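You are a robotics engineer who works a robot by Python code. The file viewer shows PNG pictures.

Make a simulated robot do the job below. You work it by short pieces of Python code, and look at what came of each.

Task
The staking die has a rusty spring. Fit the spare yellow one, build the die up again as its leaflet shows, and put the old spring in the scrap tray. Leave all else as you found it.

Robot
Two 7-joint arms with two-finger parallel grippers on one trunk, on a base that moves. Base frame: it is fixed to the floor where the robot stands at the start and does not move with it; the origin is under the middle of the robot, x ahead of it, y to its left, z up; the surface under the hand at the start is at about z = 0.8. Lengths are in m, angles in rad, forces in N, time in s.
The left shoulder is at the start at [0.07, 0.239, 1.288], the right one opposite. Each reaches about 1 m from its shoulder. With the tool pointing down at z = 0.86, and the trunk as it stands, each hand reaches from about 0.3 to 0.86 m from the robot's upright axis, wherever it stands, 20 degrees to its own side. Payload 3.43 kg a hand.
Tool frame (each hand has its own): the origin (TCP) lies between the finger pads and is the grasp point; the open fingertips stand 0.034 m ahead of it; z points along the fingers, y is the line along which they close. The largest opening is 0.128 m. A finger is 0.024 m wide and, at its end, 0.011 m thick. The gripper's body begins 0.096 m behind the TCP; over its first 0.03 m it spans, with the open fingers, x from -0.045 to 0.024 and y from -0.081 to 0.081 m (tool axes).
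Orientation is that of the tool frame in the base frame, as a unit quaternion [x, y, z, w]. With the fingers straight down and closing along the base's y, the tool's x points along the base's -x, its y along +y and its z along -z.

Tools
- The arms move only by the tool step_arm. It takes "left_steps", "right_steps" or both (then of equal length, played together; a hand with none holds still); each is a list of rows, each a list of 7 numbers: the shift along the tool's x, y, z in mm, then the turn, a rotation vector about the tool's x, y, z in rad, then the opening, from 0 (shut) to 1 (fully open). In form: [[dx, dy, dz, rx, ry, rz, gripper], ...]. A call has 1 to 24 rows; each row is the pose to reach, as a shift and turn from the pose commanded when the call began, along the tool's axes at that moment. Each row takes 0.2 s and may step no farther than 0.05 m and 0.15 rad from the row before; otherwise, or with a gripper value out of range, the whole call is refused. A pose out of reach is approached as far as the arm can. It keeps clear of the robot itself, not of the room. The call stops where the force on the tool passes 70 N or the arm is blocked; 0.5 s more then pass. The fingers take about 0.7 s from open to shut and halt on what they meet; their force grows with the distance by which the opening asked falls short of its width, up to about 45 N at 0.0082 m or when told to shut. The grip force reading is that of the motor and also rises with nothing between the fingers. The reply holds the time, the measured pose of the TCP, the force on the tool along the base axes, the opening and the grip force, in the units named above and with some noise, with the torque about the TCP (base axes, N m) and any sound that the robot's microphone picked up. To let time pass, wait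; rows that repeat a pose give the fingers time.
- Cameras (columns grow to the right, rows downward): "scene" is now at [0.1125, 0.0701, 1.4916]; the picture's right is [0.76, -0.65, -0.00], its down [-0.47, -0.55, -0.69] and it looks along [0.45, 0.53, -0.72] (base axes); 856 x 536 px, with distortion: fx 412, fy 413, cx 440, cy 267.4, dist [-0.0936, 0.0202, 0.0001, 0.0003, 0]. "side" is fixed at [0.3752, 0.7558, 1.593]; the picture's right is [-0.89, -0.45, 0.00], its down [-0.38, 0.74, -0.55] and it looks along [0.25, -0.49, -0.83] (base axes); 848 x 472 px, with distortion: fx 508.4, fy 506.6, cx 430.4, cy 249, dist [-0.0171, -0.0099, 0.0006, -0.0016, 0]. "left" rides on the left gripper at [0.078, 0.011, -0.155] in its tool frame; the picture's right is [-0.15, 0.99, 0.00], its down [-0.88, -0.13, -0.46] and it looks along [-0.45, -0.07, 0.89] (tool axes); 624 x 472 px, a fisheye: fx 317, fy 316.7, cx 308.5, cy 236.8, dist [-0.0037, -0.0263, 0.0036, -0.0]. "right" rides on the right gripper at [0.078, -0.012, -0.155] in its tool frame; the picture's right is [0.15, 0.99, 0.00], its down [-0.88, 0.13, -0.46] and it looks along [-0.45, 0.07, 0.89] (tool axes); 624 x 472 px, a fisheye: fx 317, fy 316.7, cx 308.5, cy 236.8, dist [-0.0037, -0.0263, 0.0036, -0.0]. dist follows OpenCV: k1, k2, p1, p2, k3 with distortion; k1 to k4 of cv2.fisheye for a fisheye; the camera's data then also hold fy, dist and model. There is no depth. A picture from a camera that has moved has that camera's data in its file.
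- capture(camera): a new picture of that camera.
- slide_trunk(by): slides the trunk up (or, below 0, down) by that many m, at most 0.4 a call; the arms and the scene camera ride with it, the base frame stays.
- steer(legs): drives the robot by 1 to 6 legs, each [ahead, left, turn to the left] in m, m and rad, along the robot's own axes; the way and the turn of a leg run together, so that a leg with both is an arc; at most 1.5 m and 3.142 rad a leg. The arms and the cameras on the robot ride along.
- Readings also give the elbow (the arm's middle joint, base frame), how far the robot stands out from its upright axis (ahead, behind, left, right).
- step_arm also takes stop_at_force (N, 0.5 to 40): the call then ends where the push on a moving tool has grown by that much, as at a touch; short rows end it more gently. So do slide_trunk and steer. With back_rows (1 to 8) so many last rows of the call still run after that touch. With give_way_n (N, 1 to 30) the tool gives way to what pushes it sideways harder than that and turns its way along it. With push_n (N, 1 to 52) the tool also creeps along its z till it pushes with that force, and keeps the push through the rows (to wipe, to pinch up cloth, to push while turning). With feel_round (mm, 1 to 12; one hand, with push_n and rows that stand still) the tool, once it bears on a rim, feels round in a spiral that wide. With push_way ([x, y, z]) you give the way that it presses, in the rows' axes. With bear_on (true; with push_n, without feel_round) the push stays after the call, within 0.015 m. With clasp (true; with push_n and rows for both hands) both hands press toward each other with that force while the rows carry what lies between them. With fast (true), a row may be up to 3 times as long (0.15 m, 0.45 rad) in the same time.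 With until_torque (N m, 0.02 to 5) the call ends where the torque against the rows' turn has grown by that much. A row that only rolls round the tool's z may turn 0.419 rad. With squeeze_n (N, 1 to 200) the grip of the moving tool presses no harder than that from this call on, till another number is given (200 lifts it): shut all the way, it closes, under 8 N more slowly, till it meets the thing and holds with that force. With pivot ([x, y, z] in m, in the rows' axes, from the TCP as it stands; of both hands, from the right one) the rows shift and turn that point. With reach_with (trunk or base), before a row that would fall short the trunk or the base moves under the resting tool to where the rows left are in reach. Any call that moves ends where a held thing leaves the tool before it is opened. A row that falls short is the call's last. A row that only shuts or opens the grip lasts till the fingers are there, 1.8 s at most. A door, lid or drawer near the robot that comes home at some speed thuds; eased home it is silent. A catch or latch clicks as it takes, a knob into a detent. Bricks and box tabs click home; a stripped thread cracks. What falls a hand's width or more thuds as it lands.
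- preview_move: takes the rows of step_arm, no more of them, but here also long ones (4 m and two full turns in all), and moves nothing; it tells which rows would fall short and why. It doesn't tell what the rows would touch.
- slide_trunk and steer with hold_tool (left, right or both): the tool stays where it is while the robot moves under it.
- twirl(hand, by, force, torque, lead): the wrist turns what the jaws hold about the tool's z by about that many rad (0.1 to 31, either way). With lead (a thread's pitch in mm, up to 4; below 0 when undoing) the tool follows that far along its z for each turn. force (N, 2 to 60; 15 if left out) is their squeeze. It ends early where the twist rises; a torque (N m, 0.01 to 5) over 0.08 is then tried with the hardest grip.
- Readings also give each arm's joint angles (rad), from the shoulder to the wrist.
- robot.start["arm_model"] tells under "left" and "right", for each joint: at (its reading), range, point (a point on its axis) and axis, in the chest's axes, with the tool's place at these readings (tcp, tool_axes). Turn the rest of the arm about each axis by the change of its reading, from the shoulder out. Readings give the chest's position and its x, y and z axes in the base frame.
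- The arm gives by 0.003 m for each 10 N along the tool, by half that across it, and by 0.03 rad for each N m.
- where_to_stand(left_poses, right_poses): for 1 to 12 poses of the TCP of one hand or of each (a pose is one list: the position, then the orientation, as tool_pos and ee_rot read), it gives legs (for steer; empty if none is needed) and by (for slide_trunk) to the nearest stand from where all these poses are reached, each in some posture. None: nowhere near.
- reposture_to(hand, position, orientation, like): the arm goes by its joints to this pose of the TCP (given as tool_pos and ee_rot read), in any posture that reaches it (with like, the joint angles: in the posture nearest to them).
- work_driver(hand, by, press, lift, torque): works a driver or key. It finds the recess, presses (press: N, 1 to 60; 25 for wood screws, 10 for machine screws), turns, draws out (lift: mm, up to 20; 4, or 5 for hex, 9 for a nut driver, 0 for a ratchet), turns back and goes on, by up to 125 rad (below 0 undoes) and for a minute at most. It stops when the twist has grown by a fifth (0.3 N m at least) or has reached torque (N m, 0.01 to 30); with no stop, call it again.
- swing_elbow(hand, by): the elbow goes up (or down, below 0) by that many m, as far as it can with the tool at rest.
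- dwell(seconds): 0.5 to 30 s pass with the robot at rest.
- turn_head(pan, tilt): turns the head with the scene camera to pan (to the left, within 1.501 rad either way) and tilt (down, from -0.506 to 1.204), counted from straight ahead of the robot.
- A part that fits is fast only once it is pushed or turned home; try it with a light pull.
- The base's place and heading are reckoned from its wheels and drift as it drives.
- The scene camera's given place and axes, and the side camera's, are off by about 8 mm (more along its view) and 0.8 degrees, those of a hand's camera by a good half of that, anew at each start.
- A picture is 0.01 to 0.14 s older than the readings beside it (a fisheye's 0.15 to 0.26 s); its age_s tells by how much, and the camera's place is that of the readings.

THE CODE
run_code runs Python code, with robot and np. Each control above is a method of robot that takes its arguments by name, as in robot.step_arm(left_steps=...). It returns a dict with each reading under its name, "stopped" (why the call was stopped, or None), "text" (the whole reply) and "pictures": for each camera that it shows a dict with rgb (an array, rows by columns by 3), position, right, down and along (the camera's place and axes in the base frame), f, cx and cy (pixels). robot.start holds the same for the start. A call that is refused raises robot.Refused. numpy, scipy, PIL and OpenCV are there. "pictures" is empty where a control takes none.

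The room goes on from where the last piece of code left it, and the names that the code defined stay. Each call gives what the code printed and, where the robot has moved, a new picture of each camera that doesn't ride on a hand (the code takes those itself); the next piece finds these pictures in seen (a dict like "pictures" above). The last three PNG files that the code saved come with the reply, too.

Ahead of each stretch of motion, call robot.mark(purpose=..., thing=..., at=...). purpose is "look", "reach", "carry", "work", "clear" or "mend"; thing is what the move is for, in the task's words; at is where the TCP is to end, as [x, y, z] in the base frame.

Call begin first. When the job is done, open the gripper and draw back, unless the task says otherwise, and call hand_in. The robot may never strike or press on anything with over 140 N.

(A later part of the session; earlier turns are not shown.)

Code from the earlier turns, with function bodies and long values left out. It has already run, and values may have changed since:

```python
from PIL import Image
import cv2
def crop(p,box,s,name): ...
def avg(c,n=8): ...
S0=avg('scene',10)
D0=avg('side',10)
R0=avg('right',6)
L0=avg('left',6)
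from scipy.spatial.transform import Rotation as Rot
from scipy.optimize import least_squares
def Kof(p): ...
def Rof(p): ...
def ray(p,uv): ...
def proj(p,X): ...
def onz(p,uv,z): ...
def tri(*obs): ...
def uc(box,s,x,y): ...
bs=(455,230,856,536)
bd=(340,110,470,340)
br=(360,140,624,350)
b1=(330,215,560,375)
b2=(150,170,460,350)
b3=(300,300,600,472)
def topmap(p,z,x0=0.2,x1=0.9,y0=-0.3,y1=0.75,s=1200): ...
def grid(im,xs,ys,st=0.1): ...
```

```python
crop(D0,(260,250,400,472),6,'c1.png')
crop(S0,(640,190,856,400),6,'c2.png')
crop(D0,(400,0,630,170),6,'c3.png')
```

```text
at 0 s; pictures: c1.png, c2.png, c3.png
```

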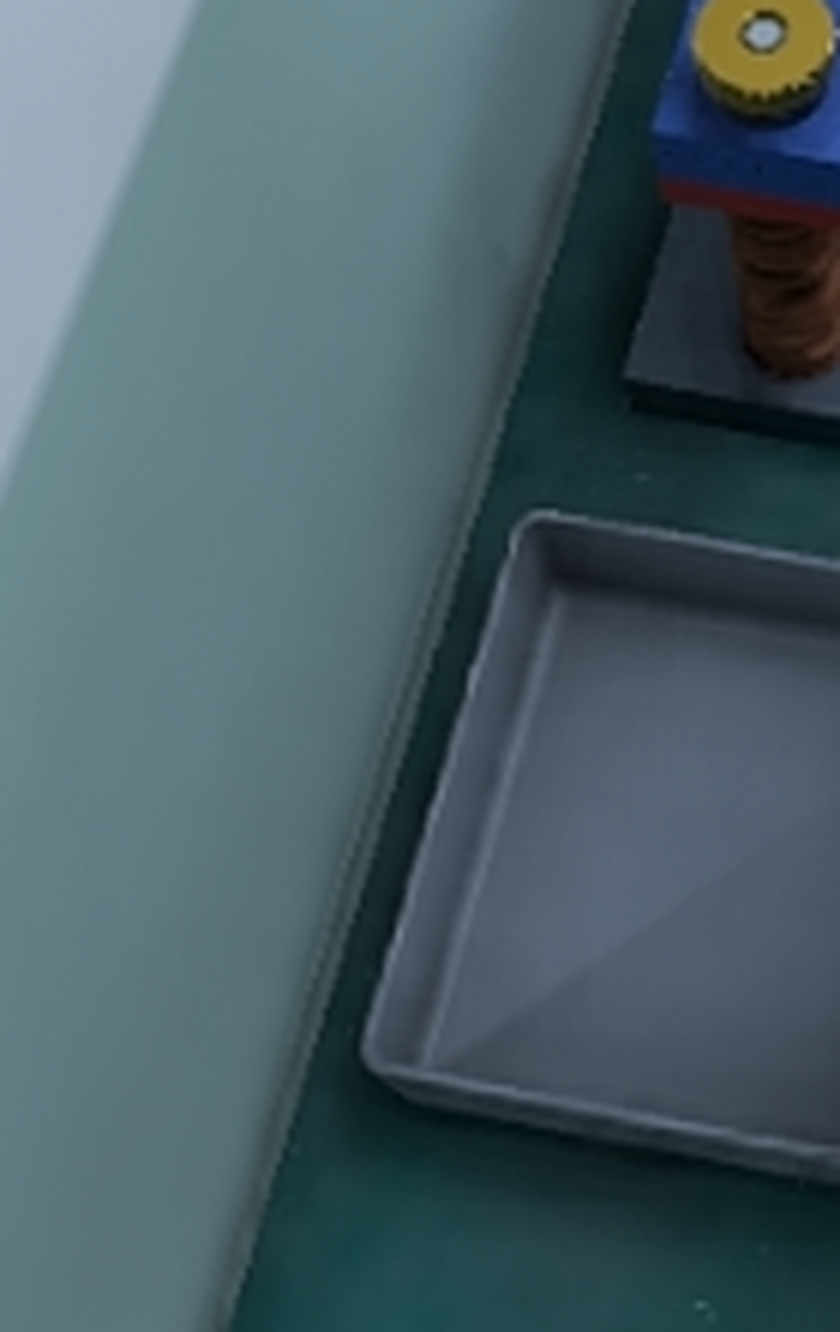

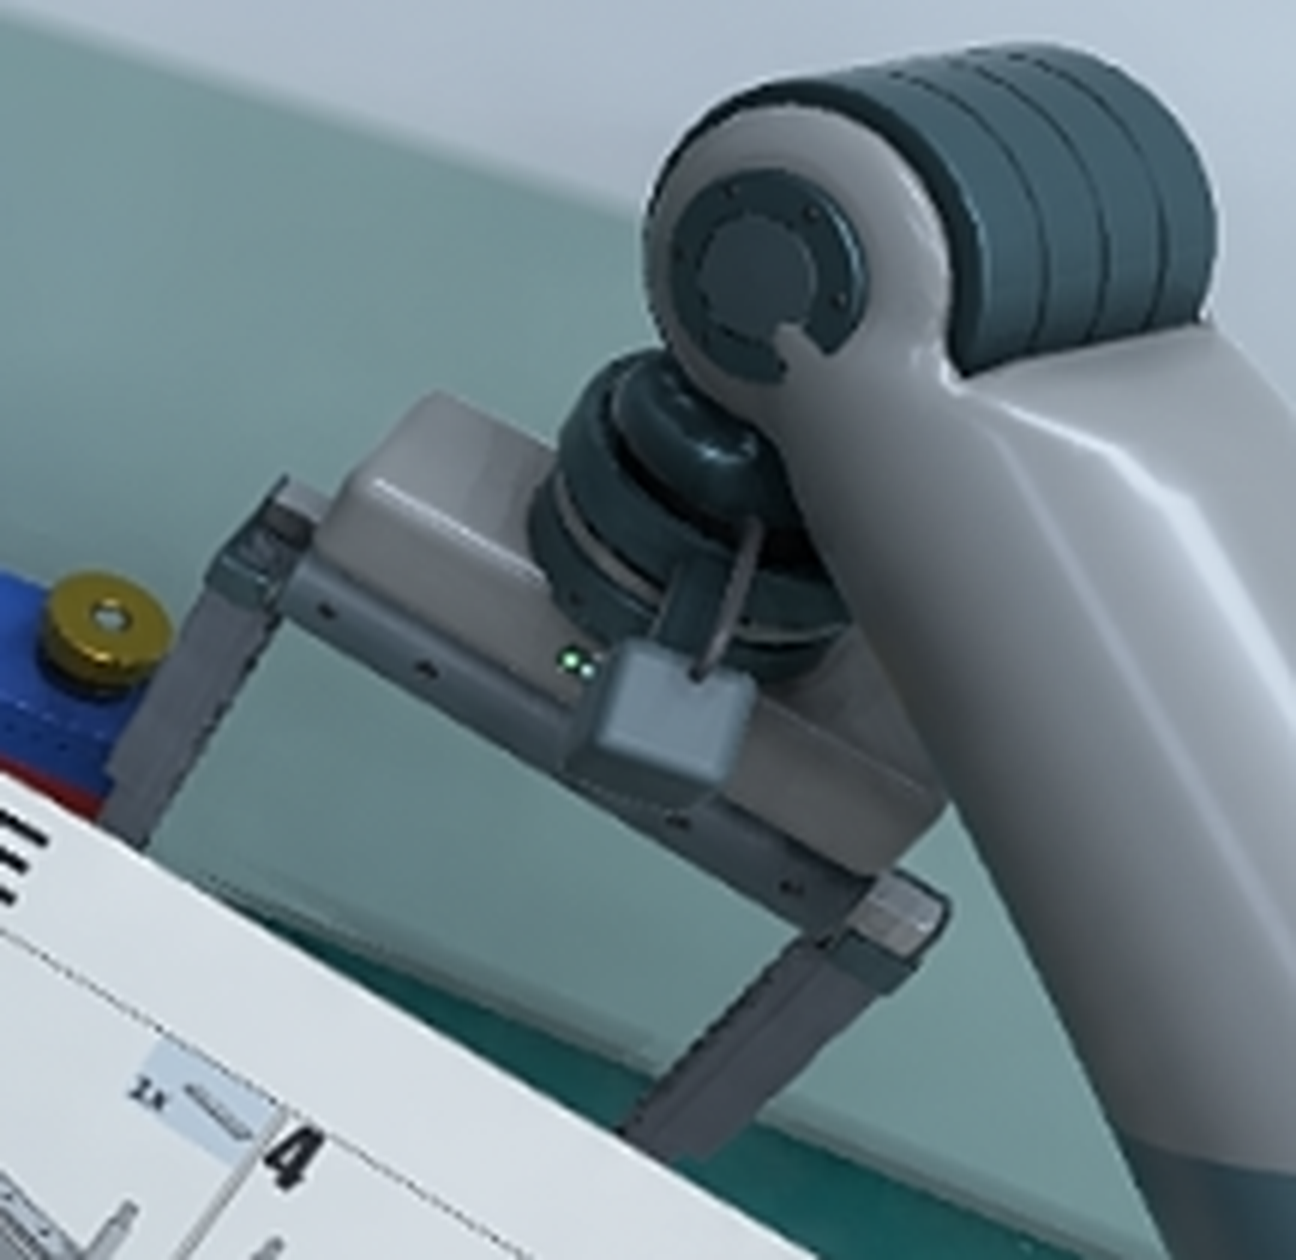

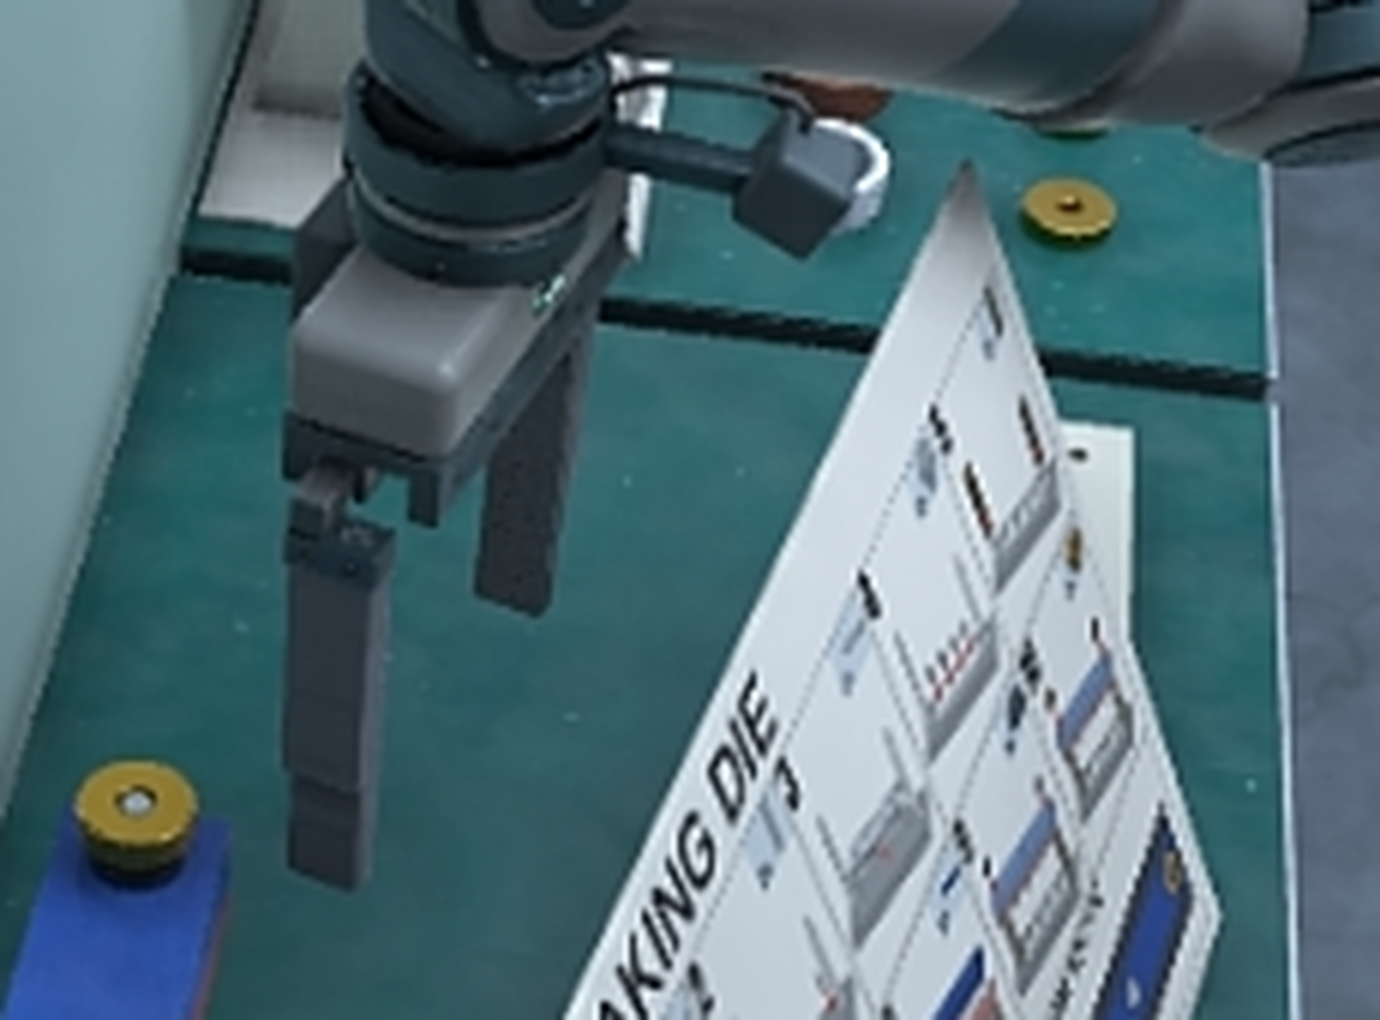

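```python
st=robot.start
def pose(r,h): return np.array(r[h+'_tool_pos'],float),Rot.from_quat(r[h+'_ee_rot']).as_matrix()
def draw(p,box,s,name=None,pts=(),lines=(),gain=1.0,gamma=1.0):
    rgb=p['rgb'] if isinstance(p,dict) else p
    im=Image.fromarray(rgb).crop(box); im=np.array(im.resize((int(im.width*s),int(im.height*s)),Image.BICUBIC))
    im=(255*np.clip(im/255.*gain,0,1)**gamma).astype(np.uint8).copy()
    f=lambda uv:(int(round(((uv[0]-box[0]+.5)*s-.5)*16)),int(round(((uv[1]-box[1]+.5)*s-.5)*16)))
    for uv in pts: cv2.circle(im,f(uv),40,(255,0,255),1,cv2.LINE_AA,4)
    for l in lines:
        for a,b in zip(l[:-1],l[1:]): cv2.line(im,f(a),f(b),(255,0,255),1,cv2.LINE_AA,4)
    if name: Image.fromarray(im).save(name)
    return im
def tips(r,h):
    t,R=pose(r,h); o=r[h+'_opening']/2
    return np.array([t+R@np.array([x,sy*y,0.034]) for sy in(-1,1) for y in (o,o+0.011) for x in(.012,-.012)])
a=draw(L0,(160,195,240,275),8,pts=proj(L0,tips(st,'left')),gamma=.7); b=draw(L0,(385,165,465,245),8,pts=proj(L0,tips(st,'left')),gamma=.7)
c=draw(R0,(160,165,240,245),8,pts=proj(R0,tips(st,'right')),gamma=.7); d=draw(R0,(385,195,465,275),8,pts=proj(R0,tips(st,'right')),gamma=.7)
Image.fromarray(np.vstack([np.hstack([a,b]),np.hstack([c,d])])).save('c1.png')
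a=draw(D0,(435,70,515,160),8,pts=proj(D0,tips(st,'right')),gamma=.7); b=draw(D0,(425,345,505,435),8,pts=proj(D0,tips(st,'left')),gamma=.7)
c=draw(S0,(372,215,452,305),8,pts=proj(S0,tips(st,'left')),gamma=.7)
Image.fromarray(np.hstack([a,b,c])).save('c2.png')
print('LED',tri((D0,(715,321)),(L0,(74,31))))
X,_=tri((D0,(715,321)),(L0,(74,31)))
for uv in [(622,290),(655,283),(712,300),(730,320),(766,420),(765,447)]: print(onz(D0,uv,X[2]))
r=robot.preview_move(right_steps=[[0,0,-50,0,0,0,1]]); print(r)
```

```text
LED (array([-0.0294, -0.0967,  0.387 ]), [array([-0.2, -0.6]), array([ 0.4, -0.4])])
[ 0.2147 -0.0753  0.387 ]
[ 0.1392 -0.1382  0.387 ]
[-0.0118 -0.1557  0.387 ]
[-0.0655 -0.1162  0.387 ]
[-0.1862  0.1143  0.387 ]
[-0.1925  0.1796  0.387 ]
{'stopped': None, 'text': 'every row is in reach', 'every row is in reach': '', 'pictures': {}}
at 0 s; pictures: scene, side, c1.png, c2.png
```

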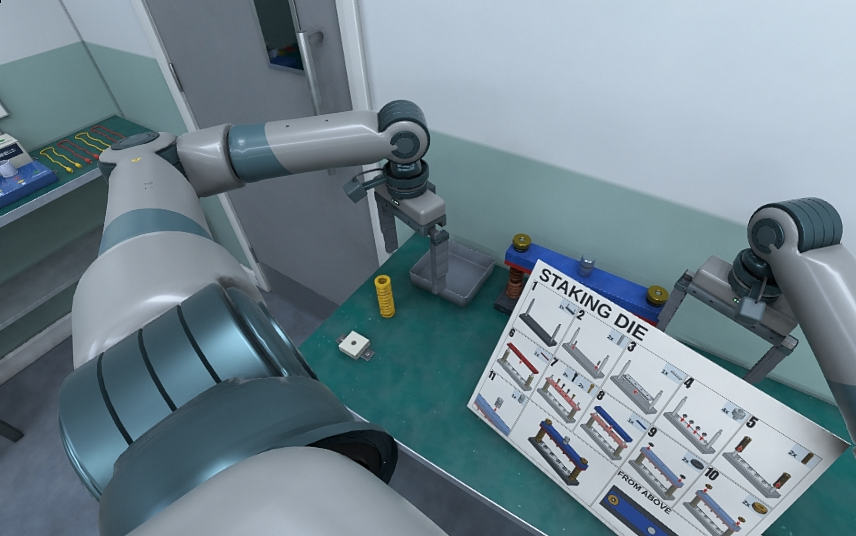

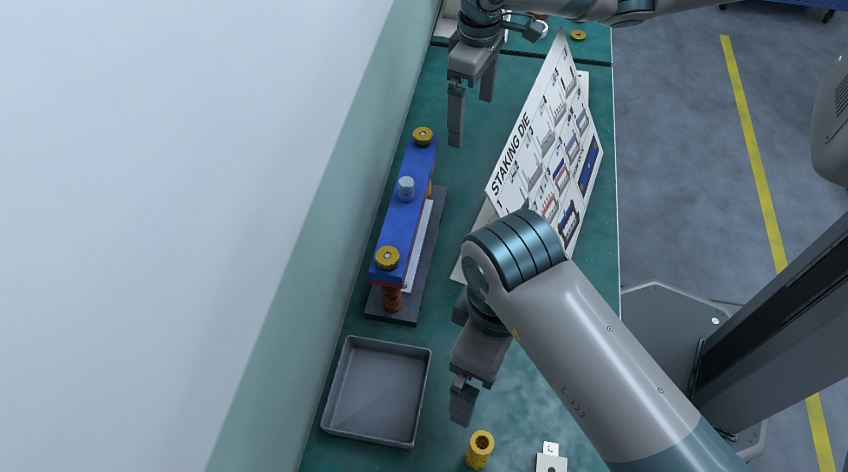

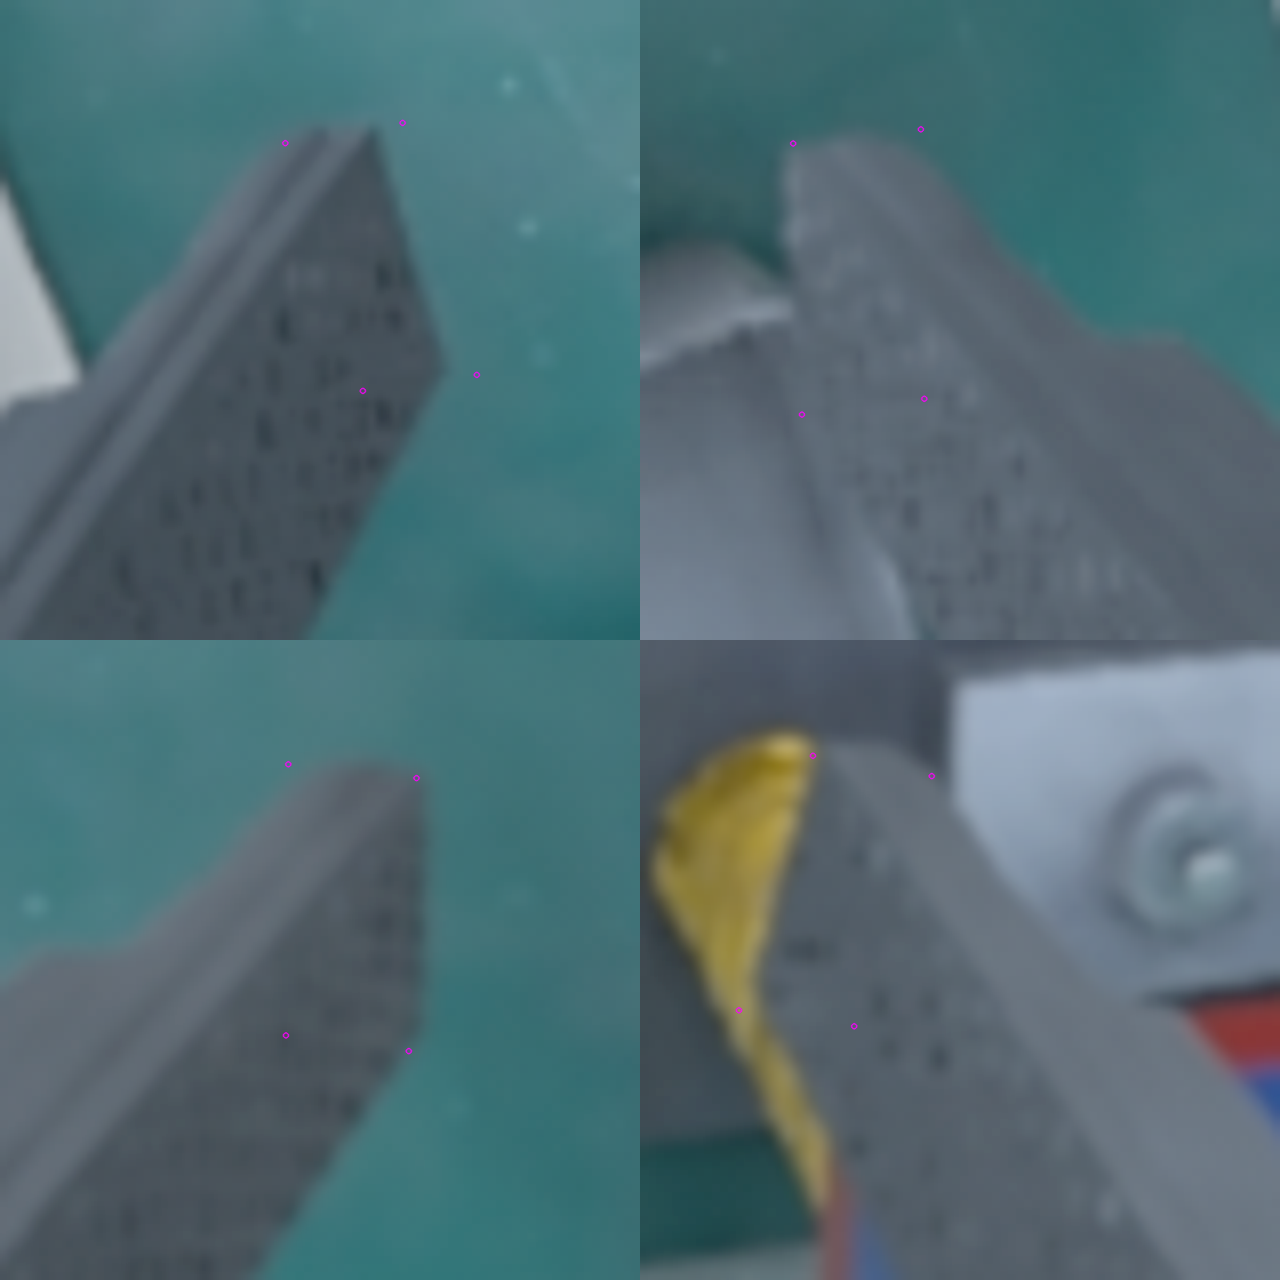

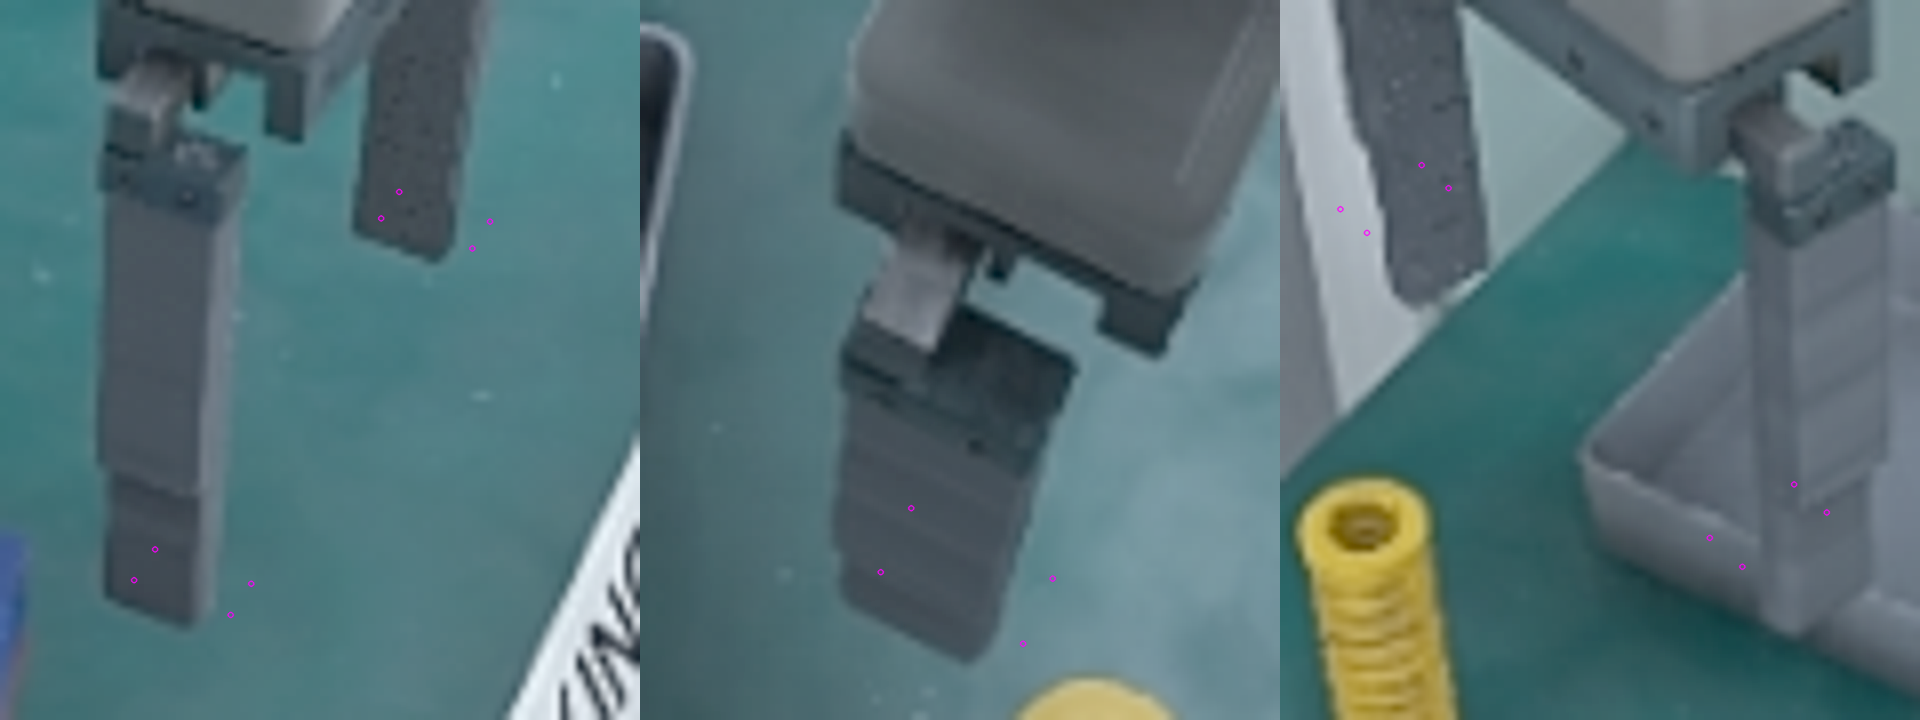

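```python
from scipy import ndimage as ndi
def specks(p,thr=7):
    im=p['rgb'].astype(np.float32); g=im.mean(2)
    med=cv2.medianBlur(p['rgb'],9).astype(np.float32)
    green=(med[...,1]>med[...,0]*1.25)&(med[...,1]>med[...,2]*0.88)&(med[...,1]>40)
    green=ndi.binary_erosion(green,iterations=5)
    d=ndi.gaussian_filter(im[...,0]-med[...,0],0.8)
    mx=(d==ndi.maximum_filter(d,7))&(d>thr)&green
    out=[]
    for v,u in zip(*np.nonzero(mx)):
        w=np.clip(d[v-2:v+3,u-2:u+3]-0.3*d[v,u],0,None)
        if w.shape!=(5,5): continue
        out.append((u+(w.sum(0)@np.arange(-2,3))/w.sum(),v+(w.sum(1)@np.arange(-2,3))/w.sum(),d[v,u]))
    return np.array(out)
import matplotlib
```

```text
Traceback (most recent call last):
  File "code7", line 16, in <module>
    import matplotlib
ModuleNotFoundError: No module named 'matplotlib'
at 0 s; pictures: none, as the robot has not moved
```

```python
im=np.zeros((1100,1500,3),np.uint8)
SP={}
for nm,p,col in [('S',S0,(255,80,80)),('D',D0,(80,255,80)),('L',L0,(100,160,255)),('R',R0,(255,255,0))]:
    s=specks(p,5); SP[nm]=s
    X=onz(p,s[:,:2],0.78); print(nm,len(s))
    for i,(x,a) in enumerate(zip(X,s[:,2])):
        c=(int((0.75-x[1])*1500),int((0.9-x[0])*1500))
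        cv2.circle(im,c,int(2+a/5),col,1,cv2.LINE_AA); cv2.putText(im,str(i),(c[0]+5,c[1]-3),0,0.35,col)
Image.fromarray(im).save('c1.png')
```

```text
S 60
D 62
L 51
R 27
at 0 s; pictures: c1.png
```

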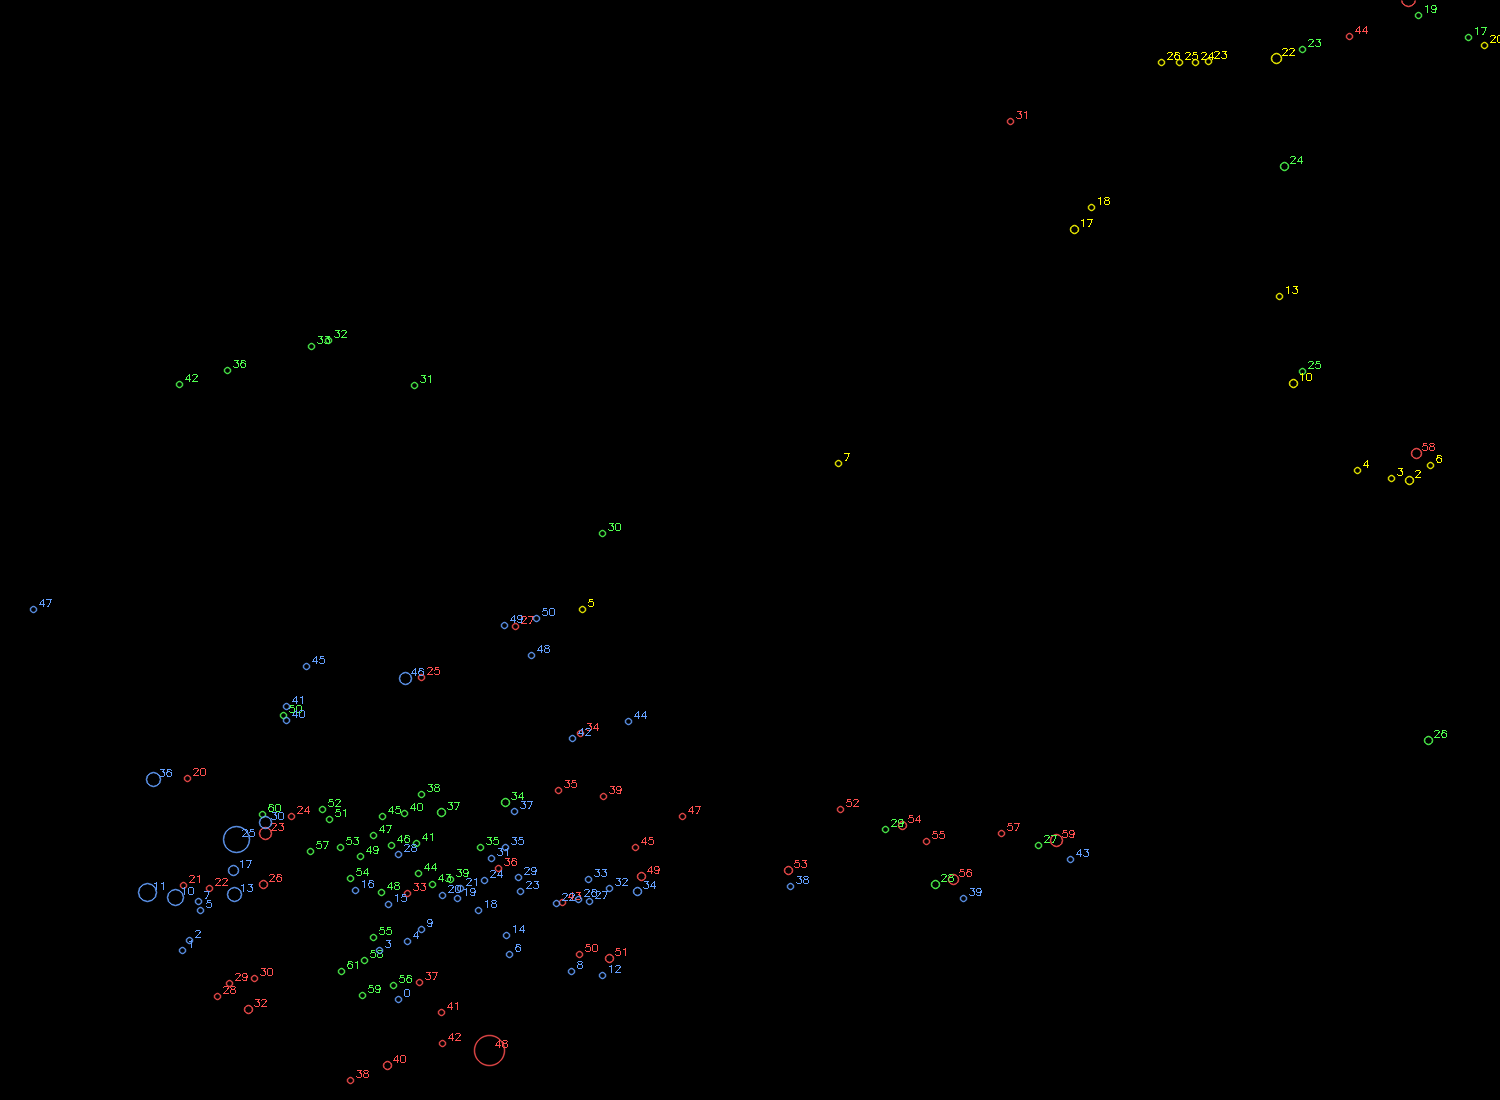

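```python
OFF={k:np.zeros(6) for k in 'SDLR'}
def cal(p,o):
    R=Rof(p); q=dict(p); q['position']=np.array(p['position'])+R@o[:3]
    R2=R@Rot.from_rotvec(o[3:]).as_matrix(); q['right'],q['down'],q['along']=R2.T; return q
V={'S':S0,'D':D0,'L':L0,'R':R0}
flat=[]
for m in 'S21-L11 S22-L10 S26-L13 S23-L25 S20-L36 S24-L30-D60 S25-L46 S27-L49 S34-L42 S49-L34 S50-L8 S51-L12 S53-L38 S56-L39-D28 S59-L43-D27 S54-D29 S33-L15-D48 S37-L0-D56 L37-D34 L16-D54 L28-D46 R10-D25'.split():
    flat.append([(t[0],SP[t[0]][int(t[1:]),:2]) for t in m.split('-')])
free={'nutL':[('S',uc(b1,6,1153,145)),('D',uc(bd,6,283,872))],
'nutR':[('S',uc((640,190),6,112,615)),('D',uc(bd,6,496,142))],
'shank':[('S',uc(bs,3.5,466,97)),('D',uc(bd,6,398,428)),('R',uc(br,5,1145,775))],
'baseRF':[('D',uc(bd,6,645,460)),('R',uc(br,5,92,220))],
'baseLF':[('S',uc(b1,6,983,530)),('D',uc(b3,4.5,524,98)),('L',uc(b2,4.5,497,497)),('R',uc(br,5,1118,150))],
'baseLB':[('D',uc(b3,4.5,288,57)),('L',uc(b2,4.5,636,706))],
'dieLF':[('D',uc(bd,6,424,1096)),('L',uc(b2,4.5,388,615)),('R',uc(br,5,1031,238))],
'dieRF':[('D',uc(bd,6,559,539)),('R',uc(br,5,326,301))],
'leafTL':[('S',uc(b1,6,1251,262)),('D',(484.5,190))],
'leafTR':[('S',uc(bs,3.5,1385,750)),('D',uc((400,0),6,968,157))],
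'leafBL':[('S',uc(bs,3.5,42,615)),('L',(131,146))],
'footL':[('D',(450,278)),('R',(527,136))],
'spring':[('S',uc(b1,6,315,395)),('D',uc(b3,4.5,820,640)),('L',(381.5,132))],
'block':[('S',uc(b1,6,143,767)),('D',uc(b3,4.5,1131,768)),('L',(323,28.5))],
'trayFR':[('S',uc(b1,6,808,497)),('D',uc(b3,4.5,588,222)),('L',uc(b2,4.5,604,375))],
'trayFL':[('S',uc(b1,6,480,345)),('D',uc(b3,4.5,510,648))],
'trayBR':[('S',uc(b1,6,985,266)),('D',uc(b3,4.5,212,162))],
'blueLFtop':[('S',uc(b1,6,1056,220)),('D',uc(bd,6,376,1010))],
'blueRB':[('R',uc(br,5,285,918)),('D',uc(bd,6,425,146))],
}
def TP(h,x,y,z=0.034):
    t,R=pose(st,h); return t+R@np.array([x,y,z])
o=0.064
known=[('L',uc((160,195),8,378,127),TP('left',.012,-o),.7),('L',uc((160,195),8,447,368),TP('left',-.012,-o),.7),('L',uc((385,165),8,141,150),TP('left',.012,o),.7),
('R',uc((160,165),8,426,130),TP('right',.012,-o),.7),('R',uc((160,165),8,421,395),TP('right',-.012,-o),.7),('R',uc((385,195),8,180,105),TP('right',.012,o),.7),('R',uc((385,195),8,112,355),TP('right',-.012,o),.7),
('D',uc((435,70),8,352,234),TP('right',-.012,-o),1),('D',uc((435,70),8,440,265),TP('right',.012,-o),1),('D',uc((435,70),8,104,598),TP('right',-.012,o+.008),1.5),('D',uc((435,70),8,192,631),TP('right',.012,o+.008),1.5),
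('D',uc((425,345),8,198,600),TP('left',-.012,o+.008),1.5),('D',uc((425,345),8,335,665),TP('left',.012,o+.008),1.5),
('S',uc((372,215),8,132,312),TP('left',.012,o),1),('S',uc((372,215),8,212,268),TP('left',-.012,o),1),('S',uc((372,215),8,515,638),TP('left',.012,-o-.008),1.5)]
names=list(free)
x0=np.r_[np.zeros(24),0.78,np.concatenate([onz(V[m[0][0]],m[0][1],0.78)[:2] for m in flat]),np.concatenate([tri(*[(V[c],uv) for c,uv in free[n]])[0] for n in names])]
def res(x,verbose=False):
    C={k:cal(V[k],x[6*i:6*i+6]) for i,k in enumerate('SDLR')}; r=[]
    for i,k in enumerate('SDLR'):
        f=1 if k in 'SD' else .55
        r+=list(x[6*i:6*i+3]/(0.006*f))+list(x[6*i+3:6*i+6]/(0.009*f))
    j=25
    for m in flat:
        X=np.r_[x[j:j+2],x[24]]; j+=2
        e=[proj(C[c],X)-uv for c,uv in m]; r+=list(np.concatenate(e)/.4)
        if verbose: print(np.round(np.concatenate(e),1))
    for n in names:
        X=x[j:j+3]; j+=3
        e=[proj(C[c],X)-uv for c,uv in free[n]]; r+=list(np.concatenate(e)/.7)
        if verbose: print(n,X,np.round(np.concatenate(e),1))
    for c,uv,X,s in known:
        e=proj(C[c],X)-uv; r+=list(e/s)
        if verbose: print('k',c,np.round(e,1))
    return np.array(r)
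sol=least_squares(res,x0,loss='soft_l1',f_scale=2,x_scale=0.01)
res(sol.x,True); print(sol.x[:24].reshape(4,6),sol.x[24])
for i,k in enumerate('SDLR'): OFF[k]=sol.x[6*i:6*i+6].copy()
W0={n:sol.x[25+2*len(flat)+3*i:][:3].copy() for i,n in enumerate(names)}
```

```text
[ 0.1 -0.1 -0.  -0.1]
[-0.2  0.1 -0.   0.1]
[-0.   0.3  0.1  0.1]
[-0.  0.  0.  0.]
[ 0.2  0.1  0.1 -0.1]
[-0.1  0.1  0.2  0.1  0.1 -0.2]
[0.  0.1 0.  0. ]
[ 0.  -0.3 -0.1 -0.1]
[-0.  -0.2 -0.1 -0. ]
[-0.   0.1  0.1  0.1]
[0.  0.1 0.1 0. ]
[ 0.1  0.   0.  -0. ]
[-0.2 -0.1 -0.2  0.1]
[-0.  -0.   0.1  0.   0.1 -0.1]
[ 0.1 -0.1  0.2 -0.   0.2 -0.1]
[-0.1 -0.  -0.  -0.1]
[ 0.2 -0.1  0.1 -0.1  0.  -0.1]
[-0.4 -0.  -0.4 -0.  -0.5  0.2]
[-0.4  0.  -0.2  0.5]
[0.1 0.2 0.4 0. ]
[-0.1 -0.2 -0.3 -0. ]
[-0.1 -0.1 -0.2  0.2]
nutL [0.6074 0.4225 0.9766] [-0.1  0.  -0.  -0. ]
nutR [0.6781 0.1764 0.9762] [-0.3  0.2 -0.2 -0.3]
shank [0.6434 0.2985 0.9918] [ 1.2  0.6 -0.3  0.6  0.5  0. ]
baseRF [0.641  0.1409 0.8194] [ 0.1  0.1 -0.   0.1]
baseLF [0.5568 0.4315 0.8198] [ 0.3 -0.2  0.2  0.4 -0.1  0.  -0.   0.1]
baseLB [0.6448 0.4556 0.8164] [-0.   0.2 -0.2  0.1]
dieLF [0.5885 0.3921 0.8301] [ 0.3  0.4  0.   0.5 -0.2 -0.1]
dieRF [0.6465 0.1921 0.8299] [ 0.5  0.3 -0.   0.3]
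leafTL [0.5087 0.3177 1.0643] [ 0.2 -0.1  0.1  0.1]
leafTR [ 0.5418 -0.1014  1.0635] [-0.1  0.  -0.  -0.1]
leafBL [0.3589 0.3053 0.8052] [ 0.2 -0.1  0.  -0.2]
footL [0.547  0.3207 0.8036] [ 0.2  0.1 -0.   0.1]
spring [0.3804 0.578  0.898 ] [-0.2  0.3  0.3  0.1  0.   0.3]
block [0.2772 0.5485 0.8152] [-0.1 -0.1 -0.1  0.1 -0.1  0. ]
trayFR [0.51   0.4723 0.8401] [ 0.7 -0.6  0.1  0.6 -0.3 -0.2]
trayFL [0.4681 0.6094 0.8373] [-0.6  0.2 -0.2 -0.3]
trayBR [0.6393 0.5118 0.8385] [ 0.3 -0.1  0.1  0.2]
blueLFtop [0.5766 0.4345 0.9541] [-0.5  0.3 -0.2 -0.4]
blueRB [0.7082 0.1646 0.9512] [ 0.  -0.1 -0.2 -0.2]
k L [ 0.2 -0.8]
k L [0.9 0.7]
k L [-0.2 -0.4]
k R [ 0.4 -0.3]
k R [0.1 0.5]
k R [ 0.1 -0.3]
k R [-0.6  0.1]
k D [-0.2 -0.6]
k D [ 0.2 -0.6]
k D [ 0.2 -1.9]
k D [ 1.3 -1.6]
k D [ 0.4 -2.8]
k D [ 1.  -1.9]
k S [ 0.4 -0.3]
k S [ 0.4 -0.5]
k S [-1.3 -1. ]
[[-0.0038 -0.0046 -0.0036  0.0153 -0.0096  0.0141]
 [ 0.0017 -0.0014  0.0033  0.0017  0.0076 -0.0054]
 [ 0.0017 -0.0009  0.0015 -0.0032 -0.0002 -0.0048]
 [-0.0002  0.0006 -0.0013 -0.0026 -0.0035  0.0009]] 0.7996232655888988
at 0 s; pictures: none, as the robot has not moved
```

```python
Sc,Dc,Lc,Rc=[cal(V[k],OFF[k]) for k in 'SDLR']
C0=(W0['nutL']+W0['nutR'])/2; C0[2]=0
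yaw0=np.radians(16.1)
def frame(yaw): return np.array([np.cos(yaw),np.sin(yaw),0]),np.array([-np.sin(yaw),np.cos(yaw),0])
n0,s0=frame(yaw0)
def loc(X): X=np.array(X)-C0; return np.array([X@n0,X@s0,X[...,2]]).T
def wld(a): a=np.array(a,float); return C0+a[...,0:1]*n0+a[...,1:2]*s0+a[...,2:3]*np.array([0,0,1.])
for k in W0: print(k,loc(W0[k]))
print('robot',loc([0,0,0]))
for x,y in [(632,5),(505,420),(228,1325)]: print('bench back',loc(onz(Dc,uc((260,250),6,x,y),0.8)))
for uv in [(130,298),(300,285)]: print('bench back R',loc(onz(Rc,uv,0.8)))
for uv in [(620,290),(617,200),(612,60)]: print('front',loc(onz(Dc,uv,0.8)))
for uv in [(400,442),(470,493),(520,527)]: print('front S',loc(onz(Sc,uv,0.8)))
for uv in [(408,0),(450,100),(466,160)]: print('left end',loc(onz(Lc,uv,0.8)))
# paint line on wall: intersect with candidate wall planes
def edge_pts(p,cols=None,rows=None):
    im=ndi.gaussian_filter(p['rgb'][...,0].astype(float),1); out=[]
    if cols:
        for u,(a,b) in cols:
            g=np.abs(np.gradient(im[a:b,u])); w=np.clip(g-0.5*g.max(),0,None); out.append((u,a+w@np.arange(b-a)/w.sum()))
    if rows:
        for v,(a,b) in rows:
            g=np.abs(np.gradient(im[v,a:b])); w=np.clip(g-0.5*g.max(),0,None); out.append((a+w@np.arange(b-a)/w.sum(),v))
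    return out
es=edge_pts(S0,cols=[(450,(125,155)),(550,(150,185)),(650,(180,215)),(730,(205,240))])
ed=edge_pts(D0,rows=[(60,(365,395)),(150,(325,355)),(300,(255,290)),(440,(195,235))])
for dw in (0.08,0.09,0.10,0.11):
    o=[]
    for p,e in ((Sc,es),(Dc,ed)):
        for uv in e:
            d=ray(p,uv); t=(dw-(p['position']-C0)@n0)/(d@n0); o.append((p['position']+t*d)[2])
    print(dw,np.array(o))
def circ(c,r,n=40): a=np.linspace(0,2*np.pi,n); return np.array(c)+np.c_[r*np.cos(a),r*np.sin(a),0*a]
def rect(hw,hl,z): return np.array([[-hw,-hl,z],[hw,-hl,z],[hw,hl,z],[-hw,hl,z],[-hw,-hl,z]])
def dens(L,n=12): return np.vstack([np.linspace(a,b,n) for a,b in zip(L[:-1],L[1:])])
M=[dens(rect(.025,.148,.952)),dens(rect(.025,.148,.930)),dens(rect(.025,.148,.918)),dens(rect(.045,.151,.819))]
for sg in(-1,1): M+=[circ((0,sg*.128,.976),.018),circ((0,sg*.128,.964),.018),circ((0,sg*.128,.952),.015),circ((0,sg*.128,.819),.016)]
M+=[circ((0,0,.992),.0115)]
draw(Dc,(350,115,460,335),6,'c1.png',lines=[proj(Dc,wld(m)) for m in M],gamma=.7)
draw(Sc,(485,225,680,325),7,'c2.png',lines=[proj(Sc,wld(m)) for m in M],gamma=.7)
draw(Rc,(360,150,624,345),5,'c3.png',lines=[proj(Rc,wld(m)) for m in M],gamma=.7)
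```

```text
nutL [0.0001 0.128  0.9766]
nutR [-0.0001 -0.128   0.9762]
shank [ 0.0004 -0.0011  0.9918]
baseRF [-0.0456 -0.1519  0.8194]
baseLF [-0.0459  0.1507  0.8198]
baseLB [0.0453 0.1495 0.8164]
dieLF [-0.0264  0.1041  0.8301]
dieRF [-0.0261 -0.1042  0.8299]
leafTL [-0.1237  0.0547  1.0643]
leafTR [-0.2081 -0.3571  1.0635]
leafBL [-0.2711  0.0844  0.8052]
footL [-0.0861  0.0469  0.8036]
spring [-0.1748  0.3404  0.898 ]
block [-0.2821  0.3407  0.8152]
trayFR [-0.0796  0.2028  0.8401]
trayFL [-0.0818  0.3462  0.8373]
trayBR [0.0556 0.205  0.8385]
blueLFtop [-0.026   0.148   0.9541]
blueRB [ 0.0255 -0.1477  0.9512]
robot [-0.7006 -0.1095  0.    ]
bench back [0.0801 0.0167 0.8   ]
bench back [0.0787 0.1615 0.8   ]
bench back [0.0763 0.4073 0.8   ]
bench back R [ 0.0821 -0.512   0.8   ]
bench back R [ 0.0824 -0.2524  0.8   ]
front [-0.3885  0.0102  0.8   ]
front [-0.3858 -0.201   0.8   ]
front [-0.3807 -0.6662  0.8   ]
front S [-0.3881  0.1472  0.8   ]
front S [-0.3947  0.0055  0.8   ]
front S [-0.397  -0.0828  0.8   ]
left end [-0.2864  0.4449  0.8   ]
left end [-0.1612  0.4465  0.8   ]
left end [-0.085   0.4449  0.8   ]
0.08 [1.098  1.0998 1.1012 1.1019 1.1139 1.1095 1.104  1.1004]
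0.09 [1.0919 1.0937 1.0952 1.0959 1.0913 1.0867 1.081  1.0772]
0.1 [1.0858 1.0876 1.0891 1.0898 1.0688 1.064  1.0579 1.054 ]
0.11 [1.0797 1.0815 1.0831 1.0838 1.0462 1.0412 1.0349 1.0308]
at 0 s; pictures: c1.png, c2.png, c3.png
```

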